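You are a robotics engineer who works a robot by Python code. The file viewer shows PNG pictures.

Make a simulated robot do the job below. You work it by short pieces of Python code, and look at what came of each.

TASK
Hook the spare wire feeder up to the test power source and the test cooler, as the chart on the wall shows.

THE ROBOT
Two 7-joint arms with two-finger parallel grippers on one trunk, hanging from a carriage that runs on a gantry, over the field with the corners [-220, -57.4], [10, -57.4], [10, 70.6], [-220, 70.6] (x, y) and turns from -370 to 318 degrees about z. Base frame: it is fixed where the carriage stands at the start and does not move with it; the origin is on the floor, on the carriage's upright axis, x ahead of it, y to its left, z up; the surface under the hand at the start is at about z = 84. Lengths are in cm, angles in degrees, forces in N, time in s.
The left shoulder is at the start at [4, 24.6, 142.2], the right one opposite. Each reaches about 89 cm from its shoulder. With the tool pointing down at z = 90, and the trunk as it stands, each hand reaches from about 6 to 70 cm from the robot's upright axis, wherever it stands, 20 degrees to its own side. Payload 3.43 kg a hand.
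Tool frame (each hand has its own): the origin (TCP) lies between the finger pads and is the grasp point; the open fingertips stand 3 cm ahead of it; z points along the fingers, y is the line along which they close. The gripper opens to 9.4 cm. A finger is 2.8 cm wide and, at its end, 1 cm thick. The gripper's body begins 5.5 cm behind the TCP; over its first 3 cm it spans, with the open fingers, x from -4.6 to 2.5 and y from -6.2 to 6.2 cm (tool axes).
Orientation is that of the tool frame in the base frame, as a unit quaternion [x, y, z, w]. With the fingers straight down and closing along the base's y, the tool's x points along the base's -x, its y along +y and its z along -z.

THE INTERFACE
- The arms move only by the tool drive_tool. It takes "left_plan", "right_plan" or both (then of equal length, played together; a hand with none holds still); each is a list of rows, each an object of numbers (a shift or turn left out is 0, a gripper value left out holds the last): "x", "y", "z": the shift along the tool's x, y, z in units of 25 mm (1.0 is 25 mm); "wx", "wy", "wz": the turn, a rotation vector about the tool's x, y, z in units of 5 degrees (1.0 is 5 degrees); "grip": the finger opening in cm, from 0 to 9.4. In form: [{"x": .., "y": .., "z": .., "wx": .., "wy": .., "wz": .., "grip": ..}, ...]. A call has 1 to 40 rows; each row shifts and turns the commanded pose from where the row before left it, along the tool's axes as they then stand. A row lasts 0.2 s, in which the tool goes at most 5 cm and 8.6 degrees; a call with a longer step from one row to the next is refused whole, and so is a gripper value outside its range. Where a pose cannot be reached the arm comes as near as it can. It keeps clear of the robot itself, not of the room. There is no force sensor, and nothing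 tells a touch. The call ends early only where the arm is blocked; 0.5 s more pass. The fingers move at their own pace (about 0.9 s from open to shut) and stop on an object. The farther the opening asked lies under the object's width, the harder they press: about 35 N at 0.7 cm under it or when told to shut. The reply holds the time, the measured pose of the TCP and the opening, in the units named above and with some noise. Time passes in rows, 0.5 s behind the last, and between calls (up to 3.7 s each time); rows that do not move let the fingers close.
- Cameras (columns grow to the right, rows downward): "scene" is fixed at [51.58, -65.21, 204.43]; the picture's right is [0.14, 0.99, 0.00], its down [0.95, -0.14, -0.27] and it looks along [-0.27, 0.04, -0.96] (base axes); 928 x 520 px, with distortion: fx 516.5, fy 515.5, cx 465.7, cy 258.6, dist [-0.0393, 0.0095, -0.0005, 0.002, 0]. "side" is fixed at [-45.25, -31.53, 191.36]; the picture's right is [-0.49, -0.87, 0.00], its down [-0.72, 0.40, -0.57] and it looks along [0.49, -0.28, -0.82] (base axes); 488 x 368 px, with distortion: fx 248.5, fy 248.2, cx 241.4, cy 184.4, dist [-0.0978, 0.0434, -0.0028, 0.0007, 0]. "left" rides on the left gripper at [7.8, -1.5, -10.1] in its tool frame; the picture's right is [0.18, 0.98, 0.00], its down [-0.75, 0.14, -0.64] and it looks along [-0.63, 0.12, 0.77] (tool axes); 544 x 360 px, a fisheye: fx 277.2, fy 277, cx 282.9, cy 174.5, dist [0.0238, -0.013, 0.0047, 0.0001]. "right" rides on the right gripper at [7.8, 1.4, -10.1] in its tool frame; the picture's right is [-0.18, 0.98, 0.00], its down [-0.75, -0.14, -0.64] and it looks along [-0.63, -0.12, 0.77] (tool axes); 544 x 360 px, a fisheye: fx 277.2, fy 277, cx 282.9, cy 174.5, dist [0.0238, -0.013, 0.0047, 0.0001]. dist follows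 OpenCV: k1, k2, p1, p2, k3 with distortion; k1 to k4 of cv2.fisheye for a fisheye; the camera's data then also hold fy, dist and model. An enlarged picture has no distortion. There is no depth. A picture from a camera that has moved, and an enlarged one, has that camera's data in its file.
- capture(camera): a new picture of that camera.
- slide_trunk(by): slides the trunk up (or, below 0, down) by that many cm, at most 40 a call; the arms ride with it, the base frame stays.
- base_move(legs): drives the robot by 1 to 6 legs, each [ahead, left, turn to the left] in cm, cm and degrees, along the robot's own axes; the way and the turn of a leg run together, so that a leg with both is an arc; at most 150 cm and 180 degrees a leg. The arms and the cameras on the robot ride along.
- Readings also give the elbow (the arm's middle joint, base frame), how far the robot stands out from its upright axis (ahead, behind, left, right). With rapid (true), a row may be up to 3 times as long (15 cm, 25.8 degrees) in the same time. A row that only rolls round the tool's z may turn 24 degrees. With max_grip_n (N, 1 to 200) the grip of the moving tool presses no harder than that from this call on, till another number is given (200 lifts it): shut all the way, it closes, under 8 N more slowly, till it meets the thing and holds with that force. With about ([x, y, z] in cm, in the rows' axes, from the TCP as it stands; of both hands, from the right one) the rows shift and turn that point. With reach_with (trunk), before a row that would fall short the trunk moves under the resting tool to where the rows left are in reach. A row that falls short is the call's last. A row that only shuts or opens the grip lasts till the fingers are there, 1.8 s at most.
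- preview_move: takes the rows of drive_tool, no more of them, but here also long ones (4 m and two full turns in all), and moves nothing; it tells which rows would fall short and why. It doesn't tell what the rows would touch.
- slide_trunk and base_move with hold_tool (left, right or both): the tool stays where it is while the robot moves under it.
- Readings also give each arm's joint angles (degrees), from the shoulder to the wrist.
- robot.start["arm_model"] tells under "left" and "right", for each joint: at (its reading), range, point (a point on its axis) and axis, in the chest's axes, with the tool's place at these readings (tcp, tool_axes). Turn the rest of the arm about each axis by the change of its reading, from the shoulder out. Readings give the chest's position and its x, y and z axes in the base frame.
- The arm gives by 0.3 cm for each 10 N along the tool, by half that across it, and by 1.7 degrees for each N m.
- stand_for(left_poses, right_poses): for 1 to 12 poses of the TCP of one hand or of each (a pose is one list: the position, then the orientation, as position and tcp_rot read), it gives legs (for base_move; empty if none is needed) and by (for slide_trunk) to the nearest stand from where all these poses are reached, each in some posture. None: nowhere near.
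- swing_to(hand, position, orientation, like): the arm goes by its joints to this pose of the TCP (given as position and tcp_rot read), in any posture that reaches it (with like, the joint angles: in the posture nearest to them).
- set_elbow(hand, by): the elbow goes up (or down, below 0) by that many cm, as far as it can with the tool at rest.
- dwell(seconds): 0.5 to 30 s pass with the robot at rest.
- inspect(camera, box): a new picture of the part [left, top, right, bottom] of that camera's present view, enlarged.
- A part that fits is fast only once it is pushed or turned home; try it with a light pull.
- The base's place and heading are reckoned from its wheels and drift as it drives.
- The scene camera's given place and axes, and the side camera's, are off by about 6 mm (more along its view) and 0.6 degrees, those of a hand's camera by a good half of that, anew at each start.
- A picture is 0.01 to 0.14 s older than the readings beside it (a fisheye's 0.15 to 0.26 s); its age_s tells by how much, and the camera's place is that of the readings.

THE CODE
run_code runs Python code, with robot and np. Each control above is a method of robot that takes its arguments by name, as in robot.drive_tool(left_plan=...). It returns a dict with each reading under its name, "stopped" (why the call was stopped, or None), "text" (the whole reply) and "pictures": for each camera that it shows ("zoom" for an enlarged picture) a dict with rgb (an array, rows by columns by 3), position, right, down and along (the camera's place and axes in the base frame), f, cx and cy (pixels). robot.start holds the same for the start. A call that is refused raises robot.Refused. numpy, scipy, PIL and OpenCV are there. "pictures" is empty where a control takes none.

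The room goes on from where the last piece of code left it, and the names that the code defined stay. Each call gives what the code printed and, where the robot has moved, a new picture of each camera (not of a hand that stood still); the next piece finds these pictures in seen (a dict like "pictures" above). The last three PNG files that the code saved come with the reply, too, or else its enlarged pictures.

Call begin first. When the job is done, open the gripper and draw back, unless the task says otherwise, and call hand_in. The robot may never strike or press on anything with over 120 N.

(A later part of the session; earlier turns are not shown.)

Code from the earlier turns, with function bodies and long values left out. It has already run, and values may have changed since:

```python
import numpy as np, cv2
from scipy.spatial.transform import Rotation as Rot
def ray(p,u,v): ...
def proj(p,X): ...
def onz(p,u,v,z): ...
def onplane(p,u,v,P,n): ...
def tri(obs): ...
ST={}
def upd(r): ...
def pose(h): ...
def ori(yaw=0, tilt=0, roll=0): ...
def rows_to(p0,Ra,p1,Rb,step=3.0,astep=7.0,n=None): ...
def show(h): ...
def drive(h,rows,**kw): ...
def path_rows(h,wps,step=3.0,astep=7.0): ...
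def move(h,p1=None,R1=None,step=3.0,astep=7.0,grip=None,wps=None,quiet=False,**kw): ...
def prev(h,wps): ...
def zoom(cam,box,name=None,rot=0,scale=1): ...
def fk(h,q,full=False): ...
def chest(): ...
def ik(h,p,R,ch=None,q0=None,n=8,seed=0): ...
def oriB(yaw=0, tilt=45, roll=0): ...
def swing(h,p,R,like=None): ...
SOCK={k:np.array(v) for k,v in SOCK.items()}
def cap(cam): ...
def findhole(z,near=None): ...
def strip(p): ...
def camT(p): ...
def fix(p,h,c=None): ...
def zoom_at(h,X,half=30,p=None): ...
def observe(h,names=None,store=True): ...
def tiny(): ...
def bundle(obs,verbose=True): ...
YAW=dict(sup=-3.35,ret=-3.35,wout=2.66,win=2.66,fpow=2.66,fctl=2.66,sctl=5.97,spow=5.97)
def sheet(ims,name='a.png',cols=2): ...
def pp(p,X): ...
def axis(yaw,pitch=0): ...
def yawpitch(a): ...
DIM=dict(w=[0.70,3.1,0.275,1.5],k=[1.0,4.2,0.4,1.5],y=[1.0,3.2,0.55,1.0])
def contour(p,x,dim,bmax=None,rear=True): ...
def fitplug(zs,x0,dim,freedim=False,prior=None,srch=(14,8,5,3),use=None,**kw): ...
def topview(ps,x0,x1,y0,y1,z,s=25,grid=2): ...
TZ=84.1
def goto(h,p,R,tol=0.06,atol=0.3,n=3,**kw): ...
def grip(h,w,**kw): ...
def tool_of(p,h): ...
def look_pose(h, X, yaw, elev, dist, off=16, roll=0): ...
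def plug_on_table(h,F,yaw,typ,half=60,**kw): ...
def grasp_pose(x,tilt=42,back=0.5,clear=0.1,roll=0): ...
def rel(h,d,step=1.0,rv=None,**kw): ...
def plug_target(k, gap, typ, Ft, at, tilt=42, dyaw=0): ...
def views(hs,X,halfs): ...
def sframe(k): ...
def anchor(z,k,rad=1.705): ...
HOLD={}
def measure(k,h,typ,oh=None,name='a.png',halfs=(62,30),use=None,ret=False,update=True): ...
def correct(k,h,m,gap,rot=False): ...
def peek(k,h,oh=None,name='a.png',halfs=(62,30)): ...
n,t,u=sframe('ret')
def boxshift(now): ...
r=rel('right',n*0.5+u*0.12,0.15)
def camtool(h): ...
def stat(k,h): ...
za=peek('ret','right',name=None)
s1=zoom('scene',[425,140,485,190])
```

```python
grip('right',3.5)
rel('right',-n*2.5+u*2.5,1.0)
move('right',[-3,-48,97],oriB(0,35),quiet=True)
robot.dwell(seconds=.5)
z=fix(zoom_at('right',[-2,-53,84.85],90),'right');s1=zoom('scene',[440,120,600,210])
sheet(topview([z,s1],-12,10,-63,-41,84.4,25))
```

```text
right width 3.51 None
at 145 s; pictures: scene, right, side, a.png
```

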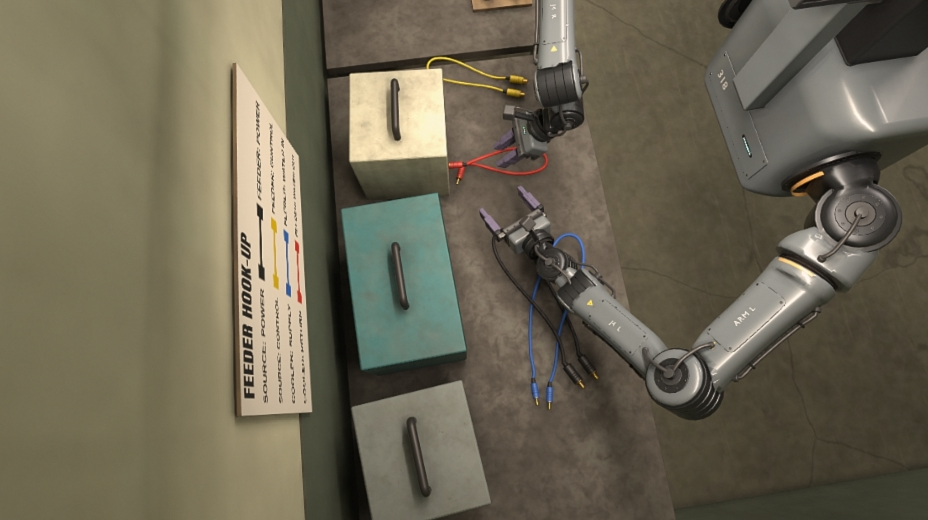

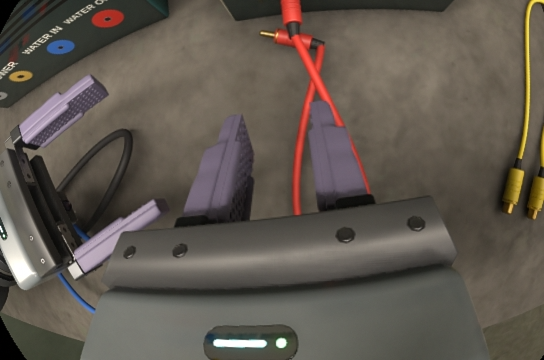

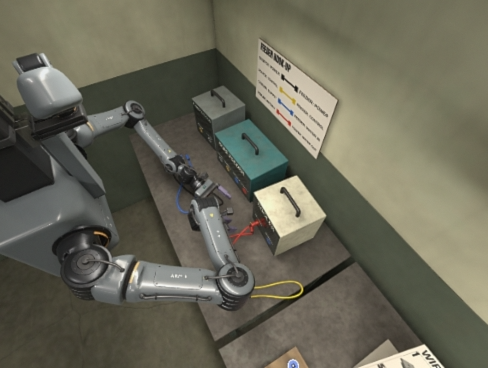

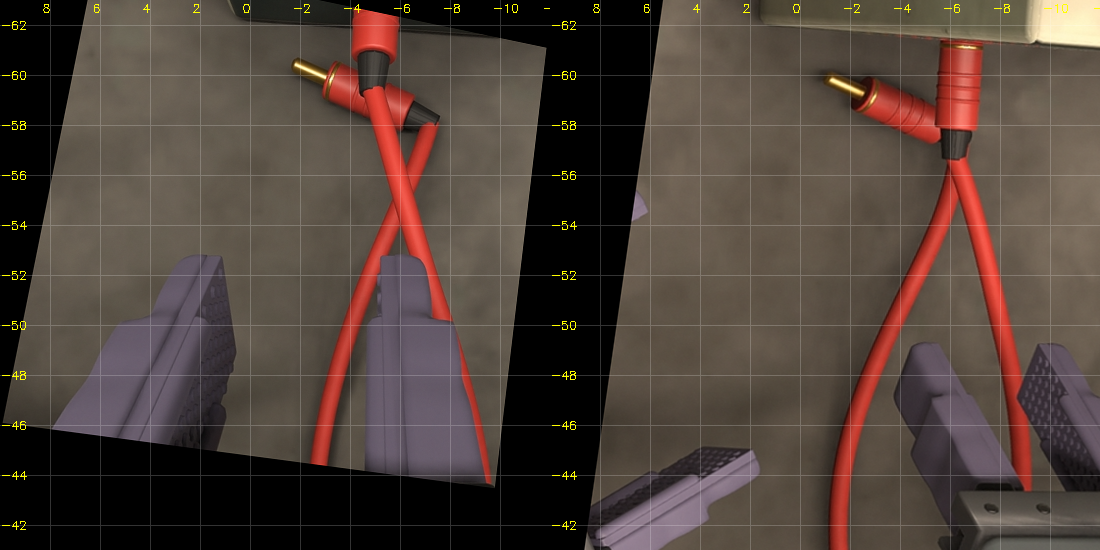

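```python
def obs_pose(k,h,az=64,elev=35,dist=31):
    n,t,u=sframe(k);return look_pose(h,SOCK[k]-n*3.5-u*2,YAW[k]+(-az if h=='left' else az),elev,dist)
lp=obs_pose('wout','left');print(lp[0])
move('left',*lp)
def cable_grab(h,xy,yaw,tilt=15,open_=3.0,zt=84.55):
    R=oriB(yaw,tilt);p=np.array([xy[0],xy[1],zt])-3*R.as_matrix()[:,2]
    goto(h,p+[0,0,3],R,grip=open_,n=1)
    P,_=camtool(h);P=(P+pose(h)[0])/2
    rel(h,p-P,1.0);grip(h,0,max_grip_n=20);return p,R
p,R=cable_grab('right',(-3.5,-48.3),-15)
move('right',wps=[(p+[0.5,1,1.5],None),([0,-44,90],None),([10,-45,90],oriB(5,15)),([9.5,-40,88.5],oriB(10,15))],step=1.2,astep=4)
zoom('scene',[440,120,620,260],'a.png');
```

```text
[ 28.19 -51.71  94.37]
left [ 28.09 -51.78  94.65] x [-0.28 -0.16  0.95] z [-0.83 -0.45 -0.33] w 9.4 j [68.2, 56.5, -120.2, 96.1, 19.9, 19.4, -115.8] elb [61.42, -23.69, 125.38] chest 134.49
  err [-0.1  -0.07  0.28] [0.25 0.08 0.01]
right at [ -3.31 -47.27  90.38] err [-0.01  0.28 -0.07] [-0.01 -0.1  -0.07] w 3.02 j [73.5, 30.7, -102.8, 104.2, -72.3, -34.0, -0.6]
right width 0.6 None
right [  9.5  -40.03  88.61] x [ 0.17 -0.95  0.26] z [ 0.05 -0.26 -0.97] w 0.62 j [76.5, 10.7, -113.2, 104.5, -66.5, -34.1, -5.9] elb [-17.37, -40.53, 125.31] chest 134.48
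  err [ 0.   -0.03  0.11] [-0.02  0.05  0.31]
at 156 s; pictures: scene, right, left, side, a.png
```

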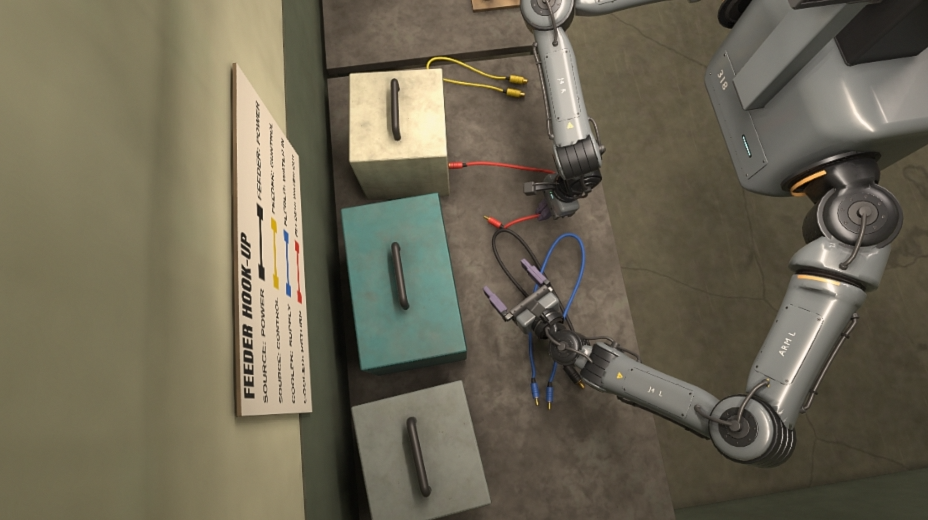

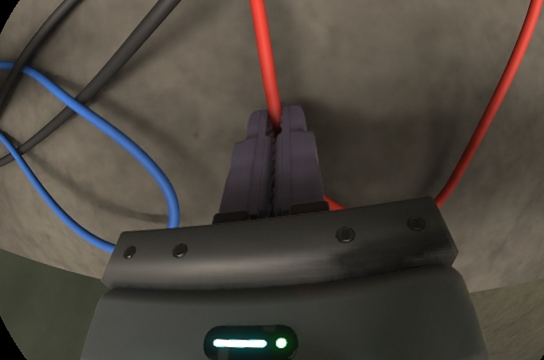

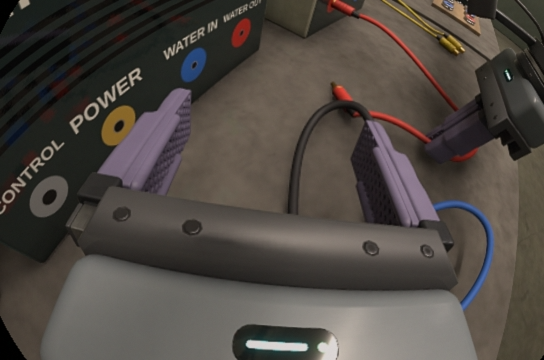

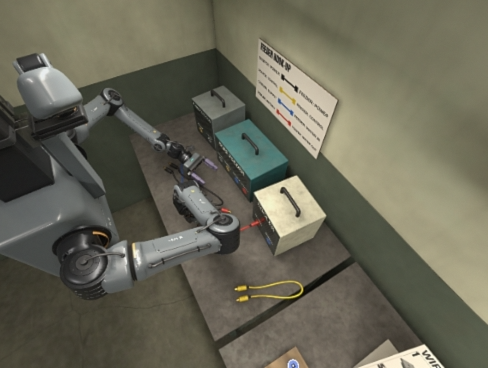

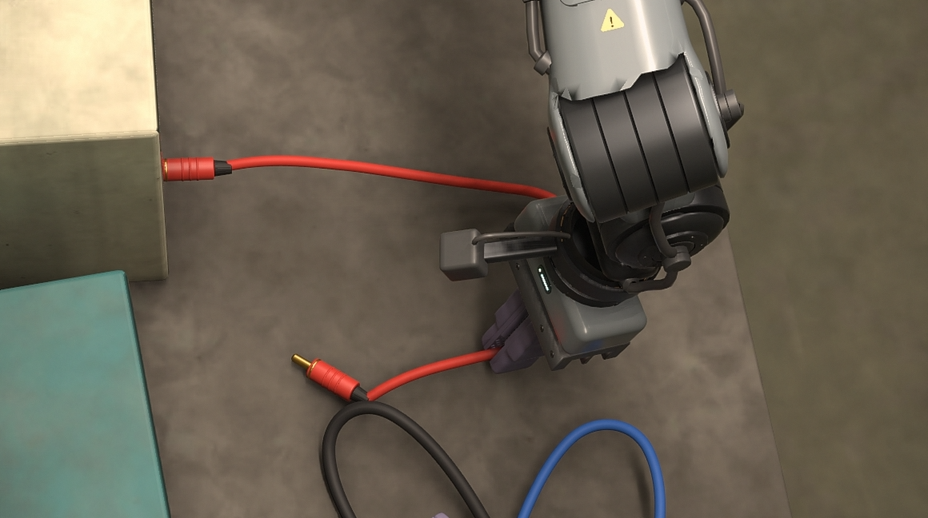

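```python
move('right',[7,-39.5,88],oriB(0,15),step=1.0,astep=3,quiet=True)
grip('right',3.2,max_grip_n=200)
move('right',wps=[([7,-39.5,94],None),([8,-49,94],oriB(0,42))],quiet=True)
robot.dwell(seconds=.5)
z=fix(zoom_at('right',[8,-53,84.85],80),'right');s1=zoom('scene',[440,150,600,240])
sheet(topview([z,s1],-2,18,-63,-43,84.85,27))
```

```text
right width 3.23 None
at 160 s; pictures: scene, right, side, a.png
```

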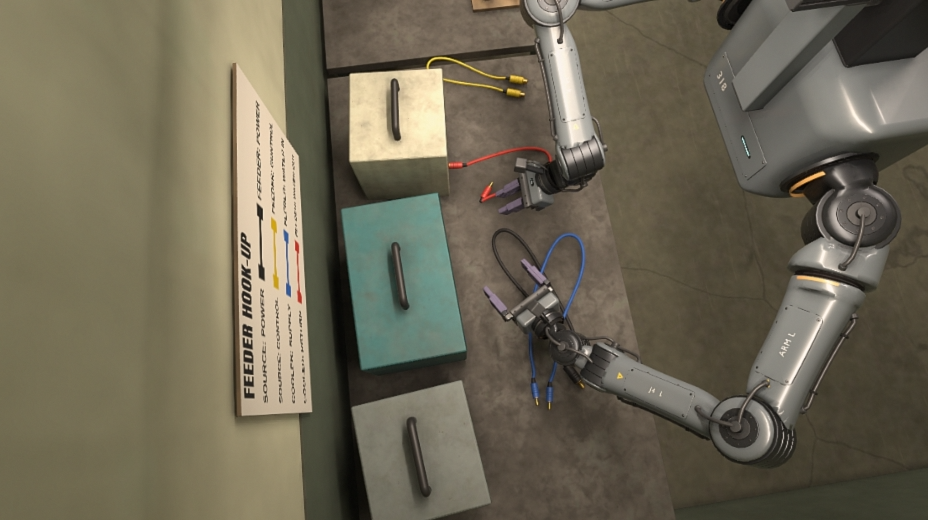

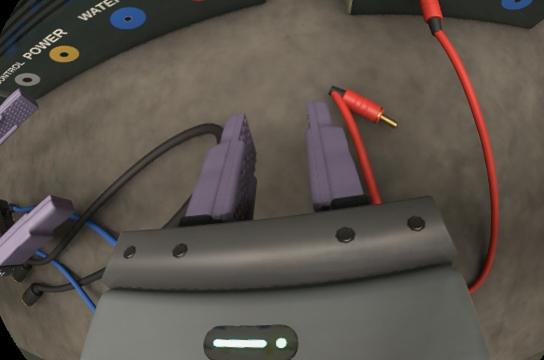

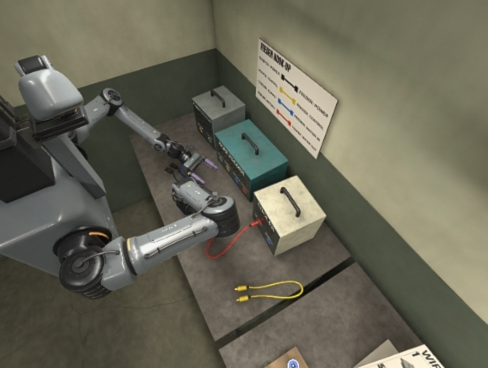

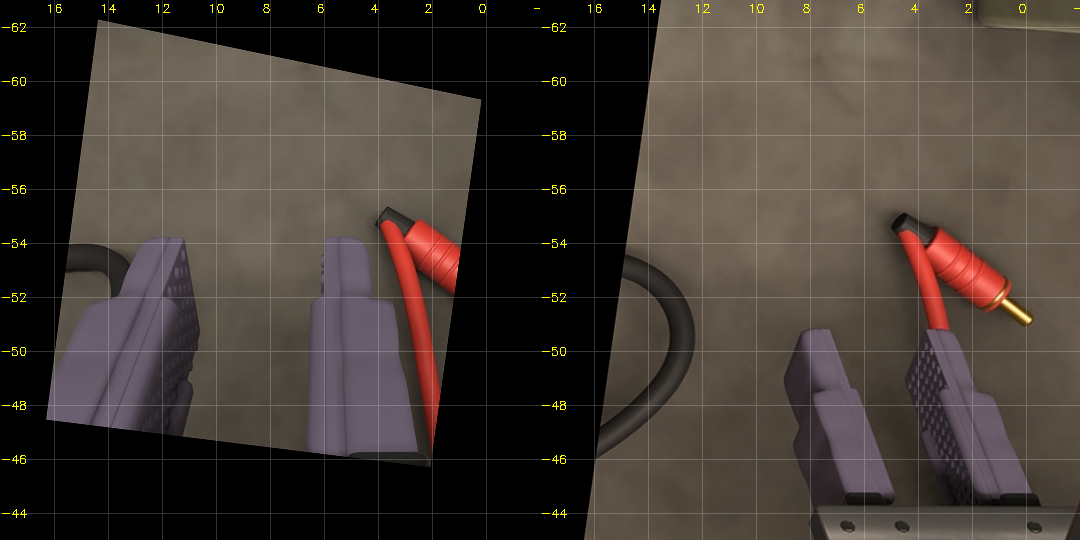

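```python
p,R=cable_grab('right',(2.1,-47.5),8)
move('right',wps=[(p+[0,0.5,1.0],None),([5.5,-45,88.5],oriB(5,15)),([5.5,-36,88.3],None),([5.5,-35.5,87.7],None)],step=1.0,astep=4)
zoom('scene',[440,120,620,260],'a.png');
```

```text
right at [  2.01 -46.84  90.36] err [ 0.02 -0.11 -0.09] [0.25 0.02 0.1 ] w 3.0 j [88.3, 20.5, -121.9, 105.8, -55.5, -24.5, -13.8]
right width 0.63 None
right [  5.66 -35.13  87.7 ] x [ 0.08 -0.96  0.26] z [ 0.02 -0.26 -0.97] w 0.63 j [81.2, 10.0, -122.7, 114.9, -64.7, -36.5, 10.6] elb [-17.28, -40.87, 127.04] chest 133.83
  err [0.16 0.37 0.  ] [ 0.1   0.08 -0.1 ]
at 169 s; pictures: scene, right, side, a.png
```

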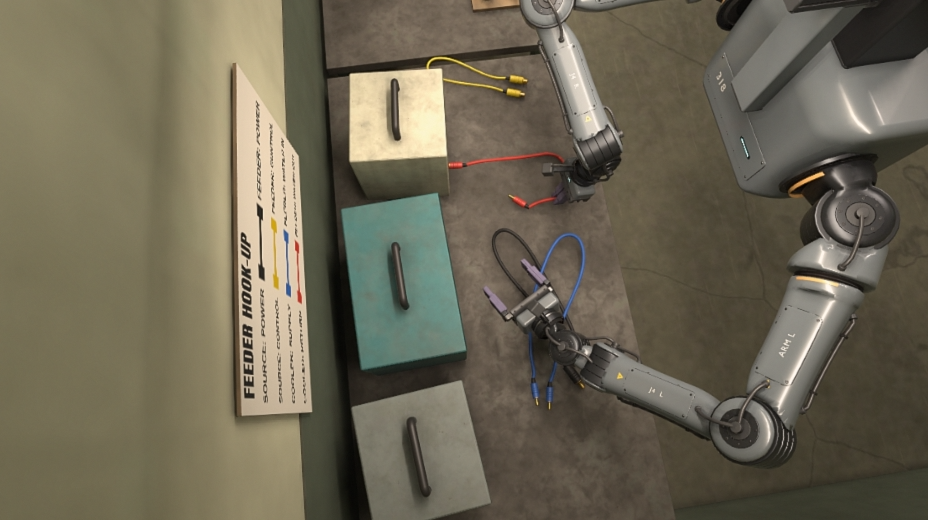

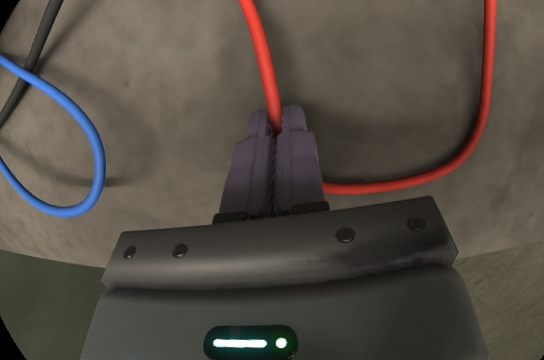

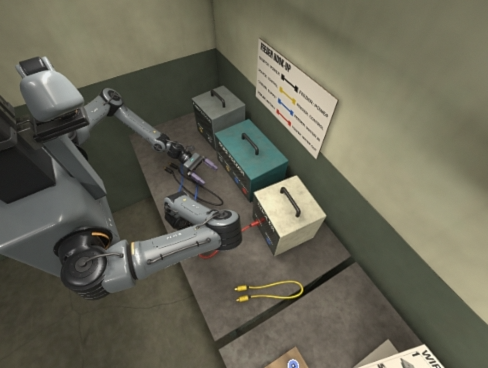

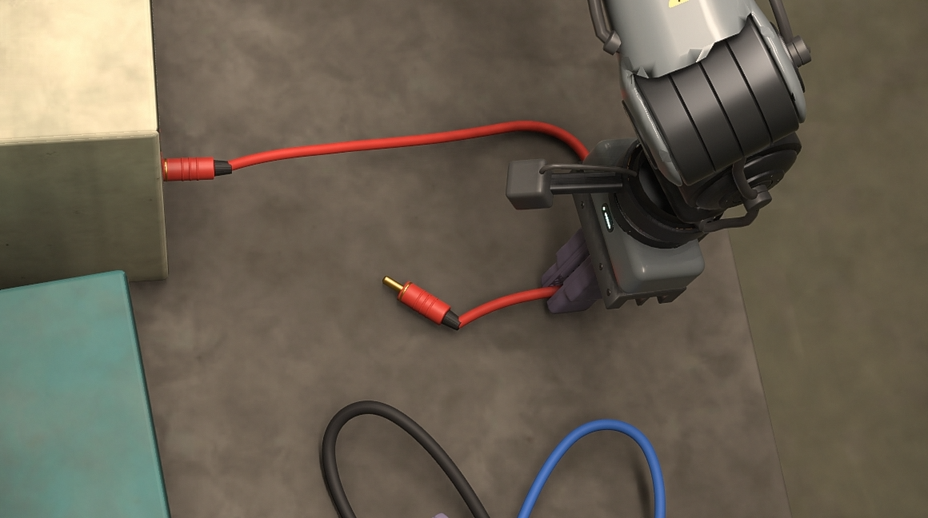

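```python
grip('right',3.2,max_grip_n=200)
rp=obs_pose('wout','right',az=52,elev=38);print(rp[0],ik('right',*rp,n=3)[:1])
move('right',wps=[([5.5,-36,97],None),([-8,-46,104],oriB(40,50))],quiet=True)
s1=zoom('scene',[440,150,600,240])
sheet(topview([s1],-6,16,-58,-34,84.85,27))
```

```text
right width 3.25 None
[ -0.76 -49.76  94.93] [(33, array([  37.,   59.,  -81.,  111.,    5.,   -3., -128.]), array([-42., -21., 118.]))]
at 177 s; pictures: scene, right, side, a.png
```

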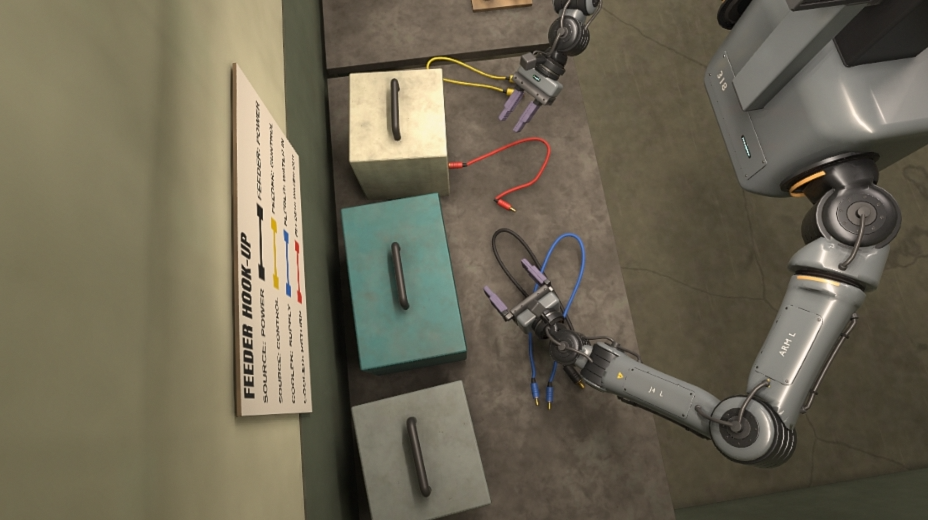

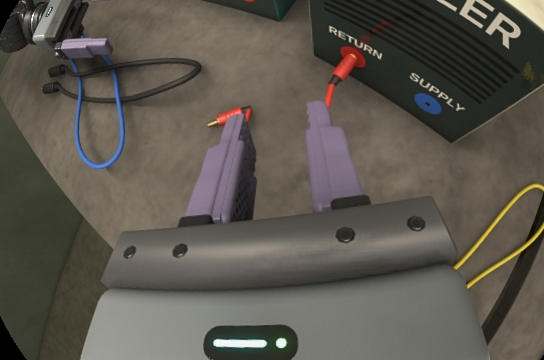

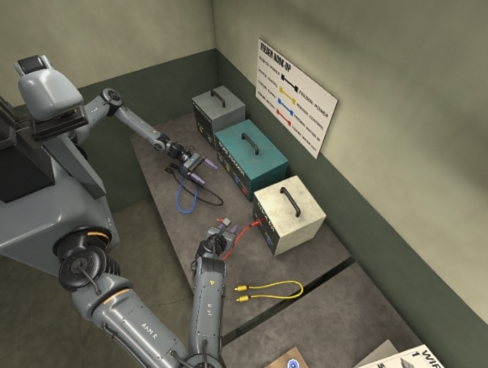

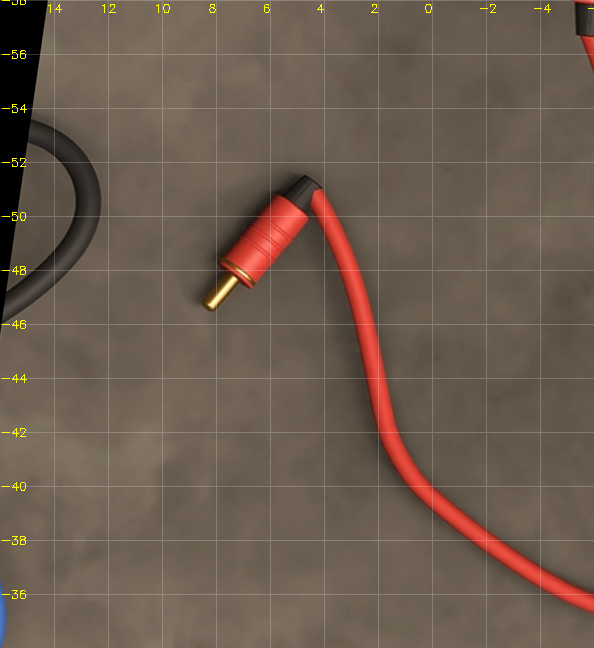

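```python
Rv=oriB(-37,0)
prev('right',[([6,-47,100],Rv),([6,-48.6,87.3],None),([6,-52.5,87.6],oriB(-120,0))])
move('right',[6.5,-47.5,95],Rv,quiet=True)
robot.dwell(seconds=.5)
z=fix(zoom_at('right',[6.4,-48.2,84.85],60),'right')
sheet([z]+topview([z],0,12,-54,-42,84.85,45,1))
```

```text
every row is in reach
at 180 s; pictures: scene, right, side, a.png
```

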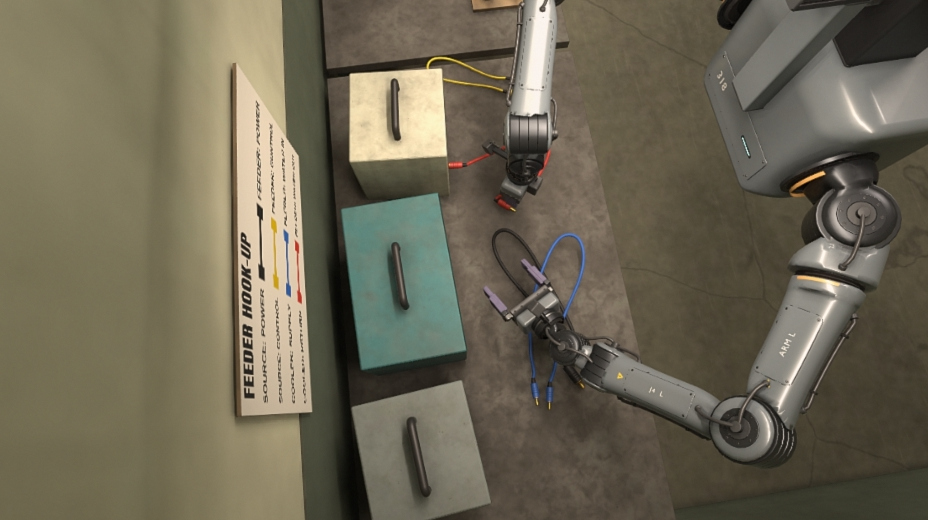

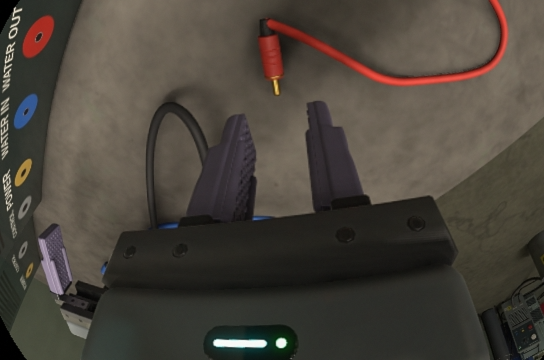

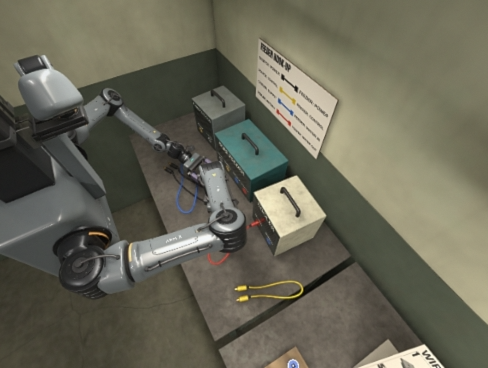

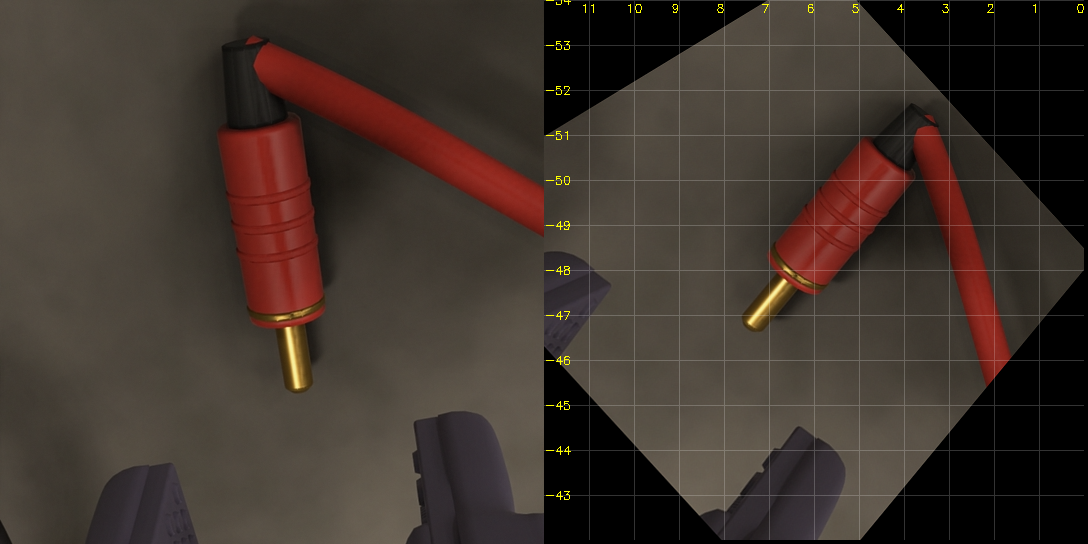

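```python
def turn_plug(h,F,yaw,Rv,dyaw,typ='w',shift=(0,0),back=0.8,open_=2.6,lift=0.5):
    a=axis(yaw);p=np.array([F[0],F[1],TZ+3.1])-a*back
    goto(h,p+[0,0,2.5],Rv,grip=open_,n=1)
    P=(camtool(h)[0]+pose(h)[0])/2;rel(h,p-P,1.0);grip(h,0,max_grip_n=25)
    B=np.array([F[0],F[1],p[2]])-a*(DIM[typ][1]+1.2);wps=[(p+[0,0,lift],None)]
    N=max(2,int(abs(dyaw)/15))
    for i in range(1,N+1):
        Q=Rot.from_euler('z',dyaw*i/N,degrees=True);wps.append((B+Q.apply(p-B)+[shift[0]*i/N,shift[1]*i/N,lift],Q*Rv))
    wps.append((wps[-1][0]-[0,0,lift],None))
    move(h,wps=wps,step=1.5,astep=6)
    return B+[shift[0],shift[1],0]+axis(yaw+dyaw)*(DIM[typ][1]+1.2)
Fn=turn_plug('right',(6.4,-47.9),142.5,oriB(-37.5,0),-85)
grip('right',2.6,max_grip_n=200);rel('right',[0,0,5],1.5)
s1=zoom('scene',[440,150,600,240])
z=fix(zoom_at('right',[Fn[0],Fn[1],84.85],60),'right')
sheet([z]+topview([z],0,12,-58,-46,84.85,45,1));print(Fn)
```

```text
right at [  5.9  -48.69  89.67] err [-0.01 -0.16 -0.03] [-0.05 -0.15 -0.4 ] w 2.64 j [81.6, 13.4, -111.3, 85.8, -66.1, -6.4, 22.6]
right width 1.39 None
right [  6.96 -53.54  87.2 ] x [-0.84  0.54  0.  ] z [-0.  0. -1.] w 1.39 j [71.5, 9.3, -97.8, 66.3, -72.8, -12.2, 91.1] elb [-16.3, -39.66, 122.85] chest 133.84
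  err [ 0.18 -0.08  0.  ] [0.14 0.08 0.09]
right width 2.61 None
[  7.46 -53.89  87.2 ]
at 190 s; pictures: scene, right, side, a.png
```

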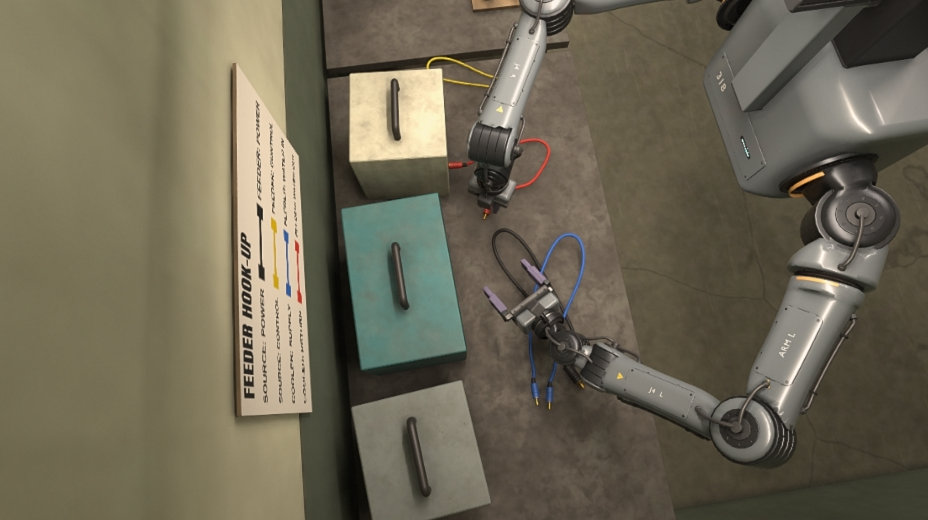

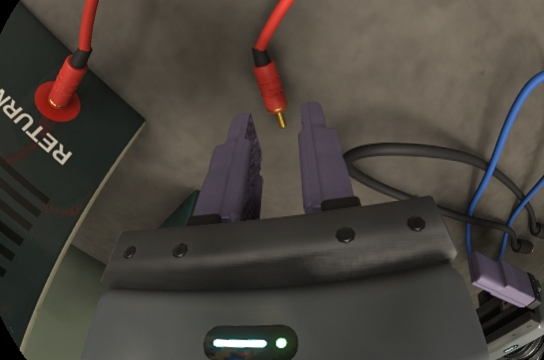

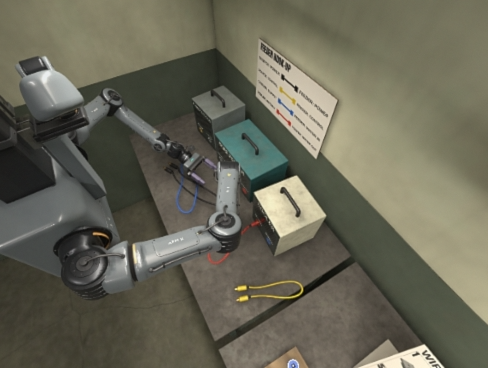

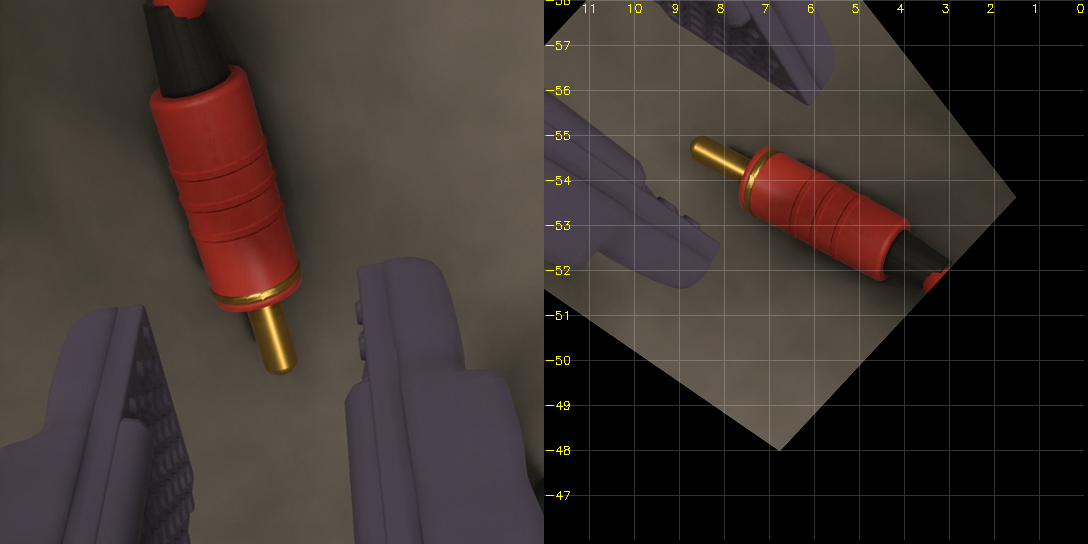

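```python
def hover(h,F,yaw,typ,tilt=42,open_=None,up=4.0):
    x=np.r_[F[0],F[1],TZ+DIM[typ][0],yaw,0];p,R=grasp_pose(x,tilt)
    move(h,p+[0,0,up],R,grip=open_ or 2*DIM[typ][0]+1.8,quiet=True,max_grip_n=200);robot.dwell(seconds=.5)
    x,ov,z=plug_on_table(h,x[:3],yaw,typ,srch=(25,14,8,5,3));return x,ov
def lower(h,x,typ,tilt=42,back=0.4,clear=0.05):
    p,R=grasp_pose(x,tilt,back,clear)
    goto(h,p+[0,0,1.0],R,step=1.5,n=1);robot.dwell(seconds=.5)
    x2,ov,z=plug_on_table(h,x[:3],x[3],typ,half=70)
    p,R=grasp_pose(x2,tilt,back,clear);P,Q=tool_of(z,h);P[2]=(P[2]+pose(h)[0][2])/2
    rel(h,p-P,0.5,[0,0,np.degrees((R*Q.inv()).as_rotvec())[2]])
    P,Q=tool_of(fix(cap(h),h),h);Ft=oriB(x2[3],tilt).inv().apply(x2[:3]-p)
    HOLD[h]=(Ft,oriB(0,tilt).inv().apply(axis(0)));print('TCP',P,pose(h)[0],'want',p)
    return x2,ov
move('right',wps=[([6,-51,100],None),([4,-49,99],oriB(-30,10)),([3,-50,96],oriB(62,42))],quiet=True)
x1,ov1=hover('right',(7.3,-54.1),62,'w')
x2,ov2=lower('right',x1,'w')
sheet([ov1,ov2,zoom_at('left',x2[:3],40),zoom_at('right',x2[:3],70)])
```

```text
right [  3.26 -50.41  96.2 ] x [ 0.66 -0.34  0.67] z [ 0.59 -0.31 -0.74] w 2.61 j [87.3, 43.8, -123.0, 111.9, -14.5, -13.5, -96.4] elb [-35.82, -34.41, 131.41] chest 134.23
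  err [ 0.26 -0.41  0.2 ] [-0.01  0.13  0.35]
plug [  7.23 -54.1   84.85  62.01  -0.04] res 0.5
right at [  4.2  -52.47  88.39] err [0.01 0.02 0.07] [0.31 0.01 0.08] w 3.28 j [77.5, 36.8, -123.3, 97.7, -7.9, -9.9, -100.9]
plug [  7.29 -54.08  84.85  62.07  -0.07] res 0.54
TCP [  4.31 -52.41  87.3 ] [  4.14 -52.41  87.26] want [  4.25 -52.47  87.32]
at 201 s; pictures: scene, right, side, a.png
```

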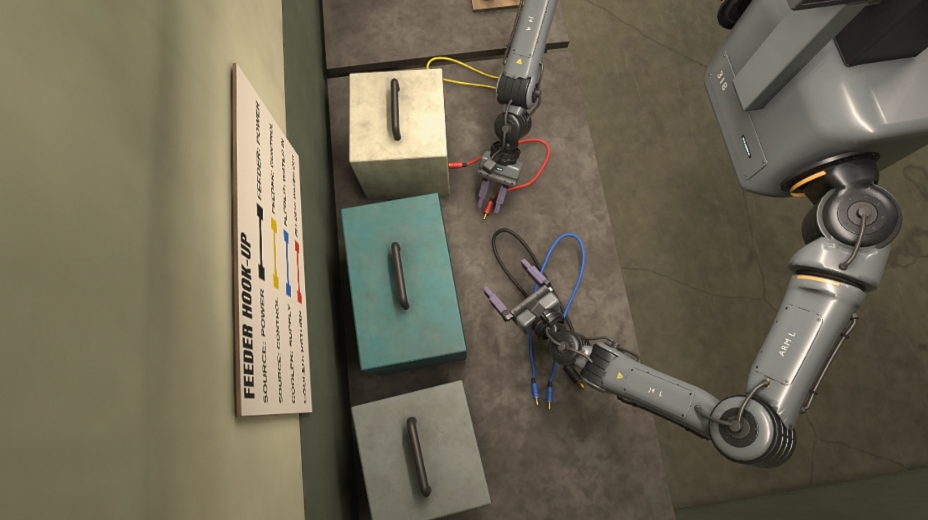

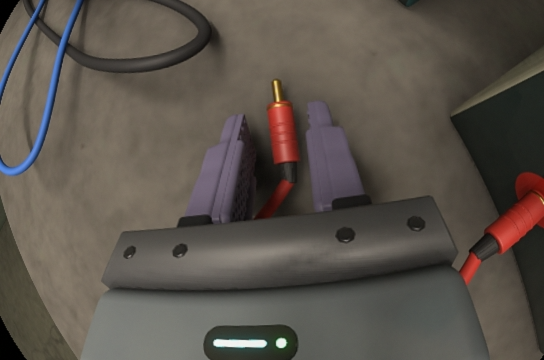

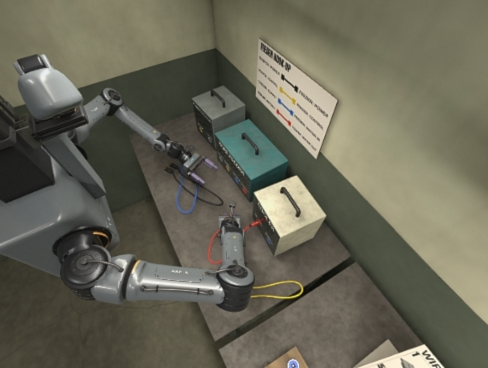

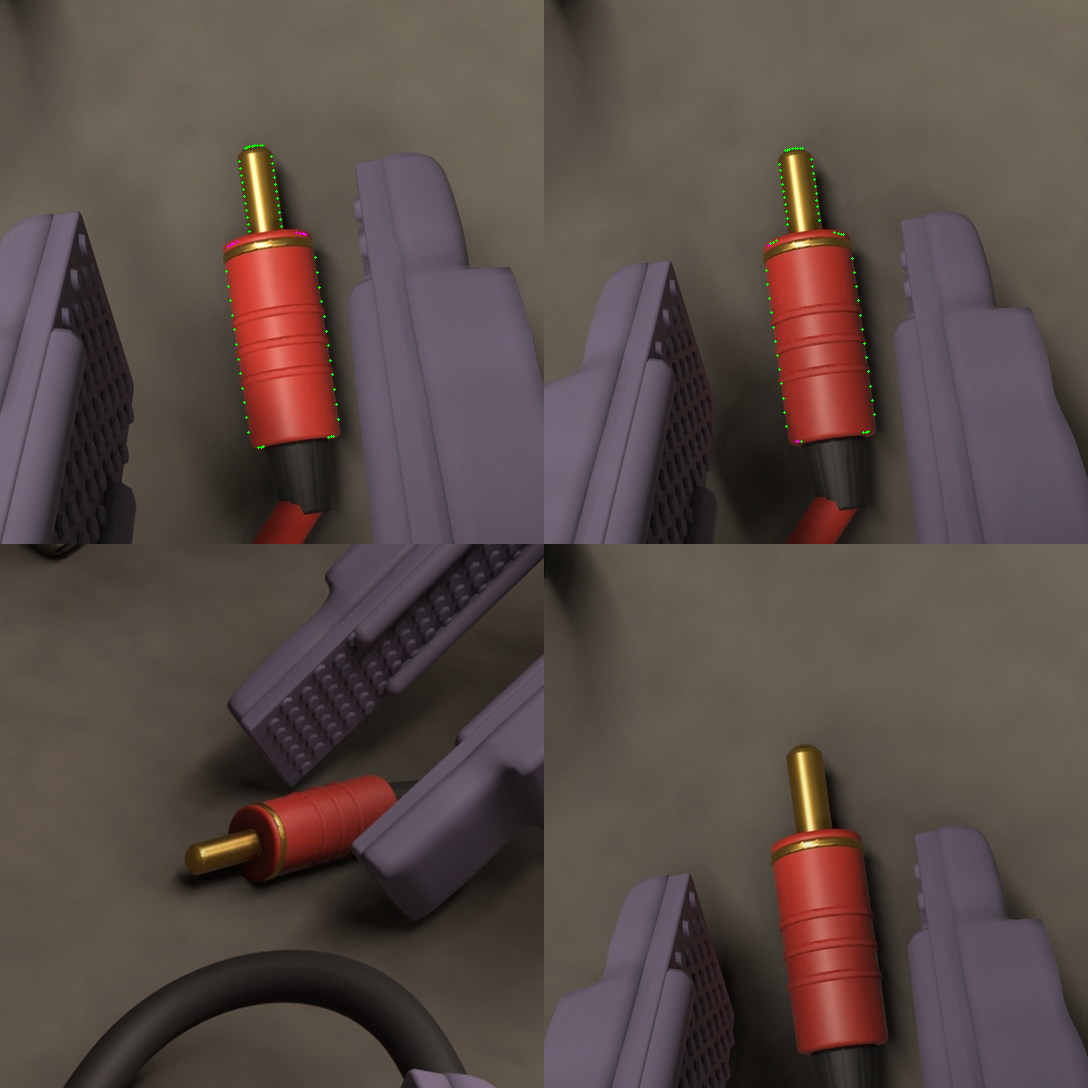

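```python
def approach(k,h,typ,halfs=(62,30),gaps=(0.9,0.4)):
    at0=HOLD[h][1];n,t,u=sframe(k)
    m=measure(k,h,typ,halfs=(halfs[0]+13,halfs[1]+6));ov=m['ov']
    for g in gaps:
        if abs(m['dyaw'])<3 and abs(m['dpitch'])<3:HOLD[h]=(HOLD[h][0],at0)
        if m['gap']<1.2 and np.hypot(m['lat'],m['up'])>0.5:break
        correct(k,h,m,g);robot.dwell(seconds=.5)
        m=measure(k,h,typ,halfs=halfs)
    for i in range(2):
        if np.hypot(m['lat'],m['up'])<0.06:break
        HOLD[h]=(HOLD[h][0],at0);correct(k,h,m,gaps[-1]);robot.dwell(seconds=.5);m=measure(k,h,typ,halfs=halfs)
    HOLD[h]=(HOLD[h][0],at0);sheet(ov+m['ov']);return m
grip('right',0)
P=pose('right')[0];pt,Rt=plug_target('wout',2.5,'w',*HOLD['right'])
move('right',wps=[(P+[0,0,4.5],None),([10,-52,92],oriB(15,42)),(pt,Rt)],step=1.5,astep=5)
goto('right',pt,Rt,n=1);robot.dwell(seconds=.5)
m=approach('wout','right','w')
```

```text
right width 1.36 None
right [ 12.71 -57.23  91.27] x [ 0.03 -0.75  0.66] z [ 0.03 -0.66 -0.75] w 1.37 j [62.3, 13.3, -92.7, 85.7, -48.3, -62.9, -42.4] elb [-18.87, -37.58, 118.09] chest 133.98
  err [ 0.06  0.07 -0.2 ] [ 0.41 -0.03 -0.04]
right at [ 12.56 -57.22  91.42] err [-0.09  0.08 -0.05] [-0.13  0.14 -0.02] w 1.37 j [62.4, 13.5, -93.0, 86.2, -48.1, -63.4, -42.3]
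{'lat': 0.049, 'up': -0.037, 'gap': 2.651, 'dyaw': 0.892, 'dpitch': -1.091} res 0.51 anch [([-0.13, -0.04], 72), ([-0.05, -0.02], 73)] hold [ 0.89 -0.12  4.23]
{'lat': -0.077, 'up': 0.087, 'gap': 0.913, 'dyaw': 1.106, 'dpitch': -1.876} res 0.53 anch [([0.02, -0.03], 73), ([-0.05, -0.03], 71)] hold [ 0.91 -0.11  4.16]
{'lat': 0.082, 'up': 0.01, 'gap': 0.395, 'dyaw': 1.099, 'dpitch': -0.4} res 0.74 anch [([0.03, -0.03], 69), ([-0.05, -0.02], 69)] hold [ 0.91 -0.12  4.21]
{'lat': 0.022, 'up': -0.007, 'gap': 0.297, 'dyaw': 0.86, 'dpitch': -0.268} res 0.88 anch [([-0.04, -0.1], 69), ([-0.05, -0.03], 69)] hold [ 0.94 -0.11  4.17]
at 212 s; pictures: scene, right, side, a.png
```

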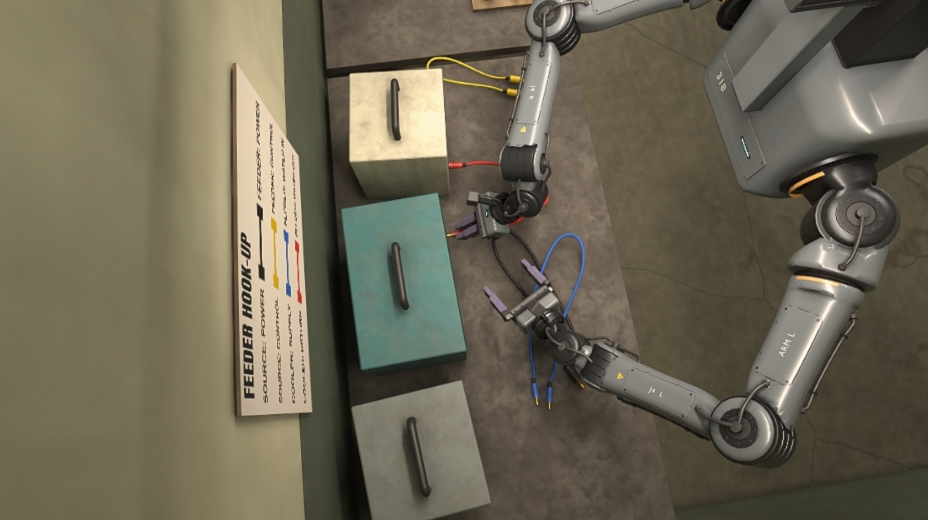

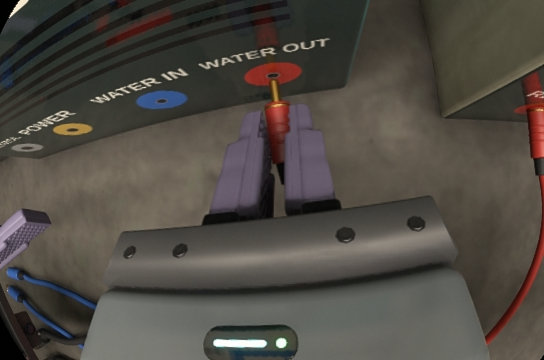

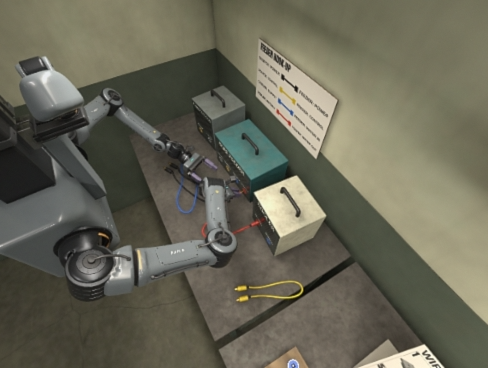

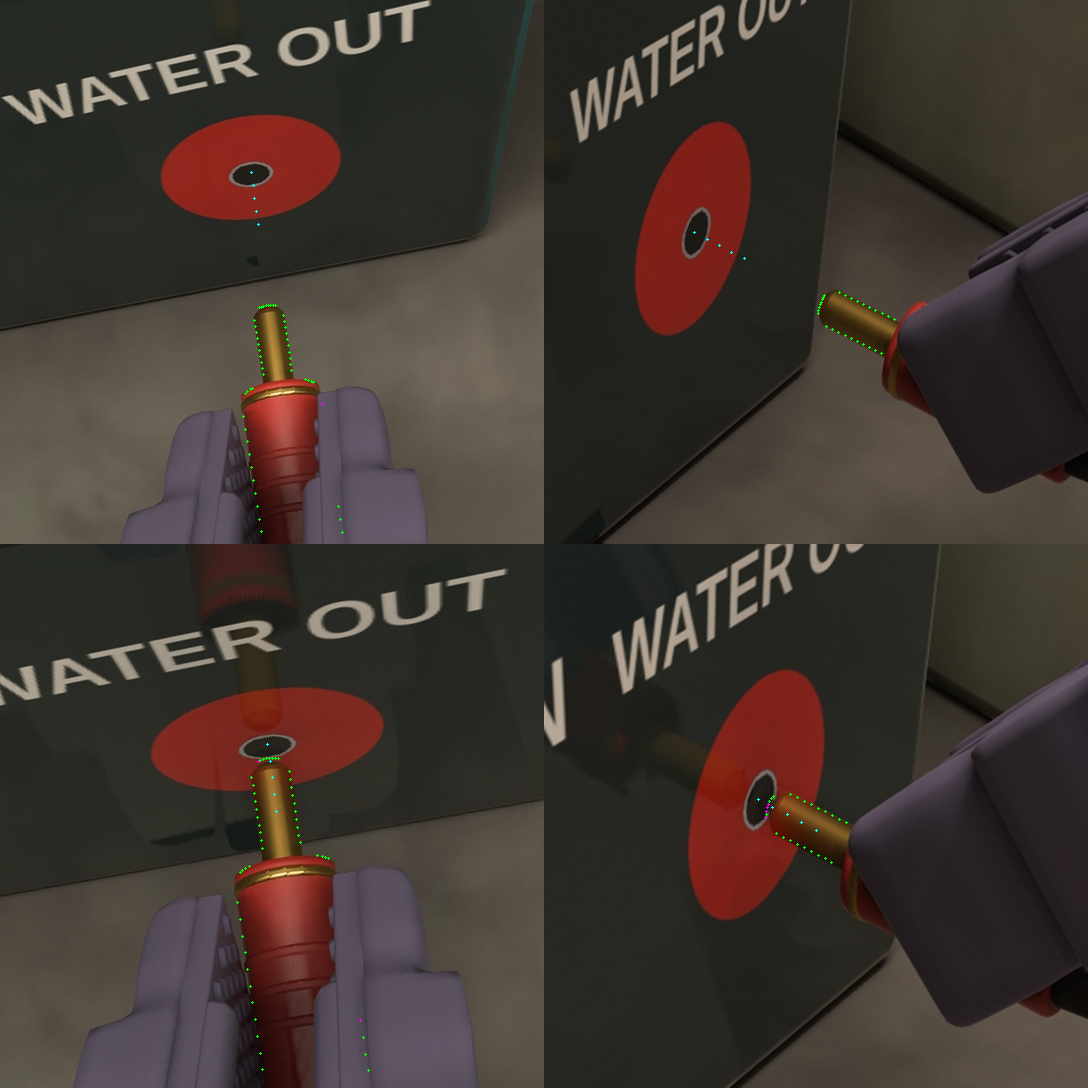

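```python
PUSH={}
def facegap(k,h):
    n,t,u=sframe(k);z=fix(zoom_at(h,SOCK[k]-n*1.2,62),h);za,v,c=anchor(z,k)
    P,R=tool_of(za,h);F=P+R.apply(HOLD[h][0])-SOCK[k];return -F@n,F@t,F@u,c
def push(k,h,typ,m=None,maxover=1.5,upk=0.35):
    n,t,u=sframe(k);Lp=DIM[typ][3]
    if m is not None:
        PUSH.update(cmd=m['gap']+Lp,up=0.0,tilt0=ST['chest axes'][0][2])
        d=m['gap']+0.6;rel(h,n*d-m['lat']*t*0.5-m['up']*u*0.5,0.25);PUSH['cmd']-=d
    for i in range(12):
        g,la,up,c=facegap(k,h);over=g-PUSH['cmd']
        print(' gap %.2f lat %.2f up %.2f give %.2f tilt %.4f n %d'%(g,la,up,over,ST['chest axes'][0][2]-PUSH['tilt0'],c))
        if g<0.07 and over>0.5:return True
        if g>Lp-0.2 and over>0.35:print('not entering');return False
        if over>maxover:print('too hard');return False
        d=0.4 if g>0.6 else 0.3;du=max(0,upk*(over+0.1))-PUSH['up']
        r=rel(h,n*d+u*du,0.15);PUSH['cmd']-=d;PUSH['up']+=du
        if r['stopped']:return False
    return False
def relax_pull(k,h,pull=0.45):
    n,t,u=sframe(k);g=facegap(k,h)[0]
    rel(h,-n*(g-PUSH['cmd'])-u*PUSH['up'],0.2);print(' relaxed',np.array(facegap(k,h)),ST['chest axes'][0][2]-PUSH['tilt0'])
    rel(h,-n*pull,0.15);g2=facegap(k,h);print(' pulled',np.array(g2),ST['chest axes'][0][2]-PUSH['tilt0'])
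    zs=peek(k,h,name=None)
    rel(h,n*(pull+0.05),0.2);PUSH['cmd']=g-0.05;PUSH['up']=0
    return g2[0]-g,zs
ok=push('wout','right','w',m);za=peek('wout','right');print(ok,boxshift(cap('scene')))
```

```text
gap 1.37 lat -0.02 up -0.04 give 0.37 tilt -0.0002 n 68
 gap 1.06 lat -0.01 up 0.01 give 0.46 tilt -0.0010 n 69
 gap 0.66 lat -0.02 up 0.10 give 0.46 tilt -0.0010 n 64
 gap 0.55 lat -0.02 up 0.04 give 0.75 tilt -0.0017 n 65
 gap 0.41 lat 0.01 up -0.05 give 0.91 tilt -0.0023 n 65
 gap -0.34 lat -0.00 up 0.10 give 0.46 tilt -0.0019 n 10
 gap 0.02 lat -0.00 up 0.10 give 1.12 tilt -0.0024 n 47
face gap by cam 0.02 by reading [-0.06  0.03  0.09] anch [([0.03, -0.1], 47), ([-0.06, 0.09], 53)] w 1.36
True {'cooler': ([-0.0, 0.01], -0.02, 0.998), 'feeder': ([0.0, 0.01], 0.08, 0.994), 'source': ([0.01, 0.01], 0.07, 0.997)}
at 217 s; pictures: scene, right, left, side, a.png
```

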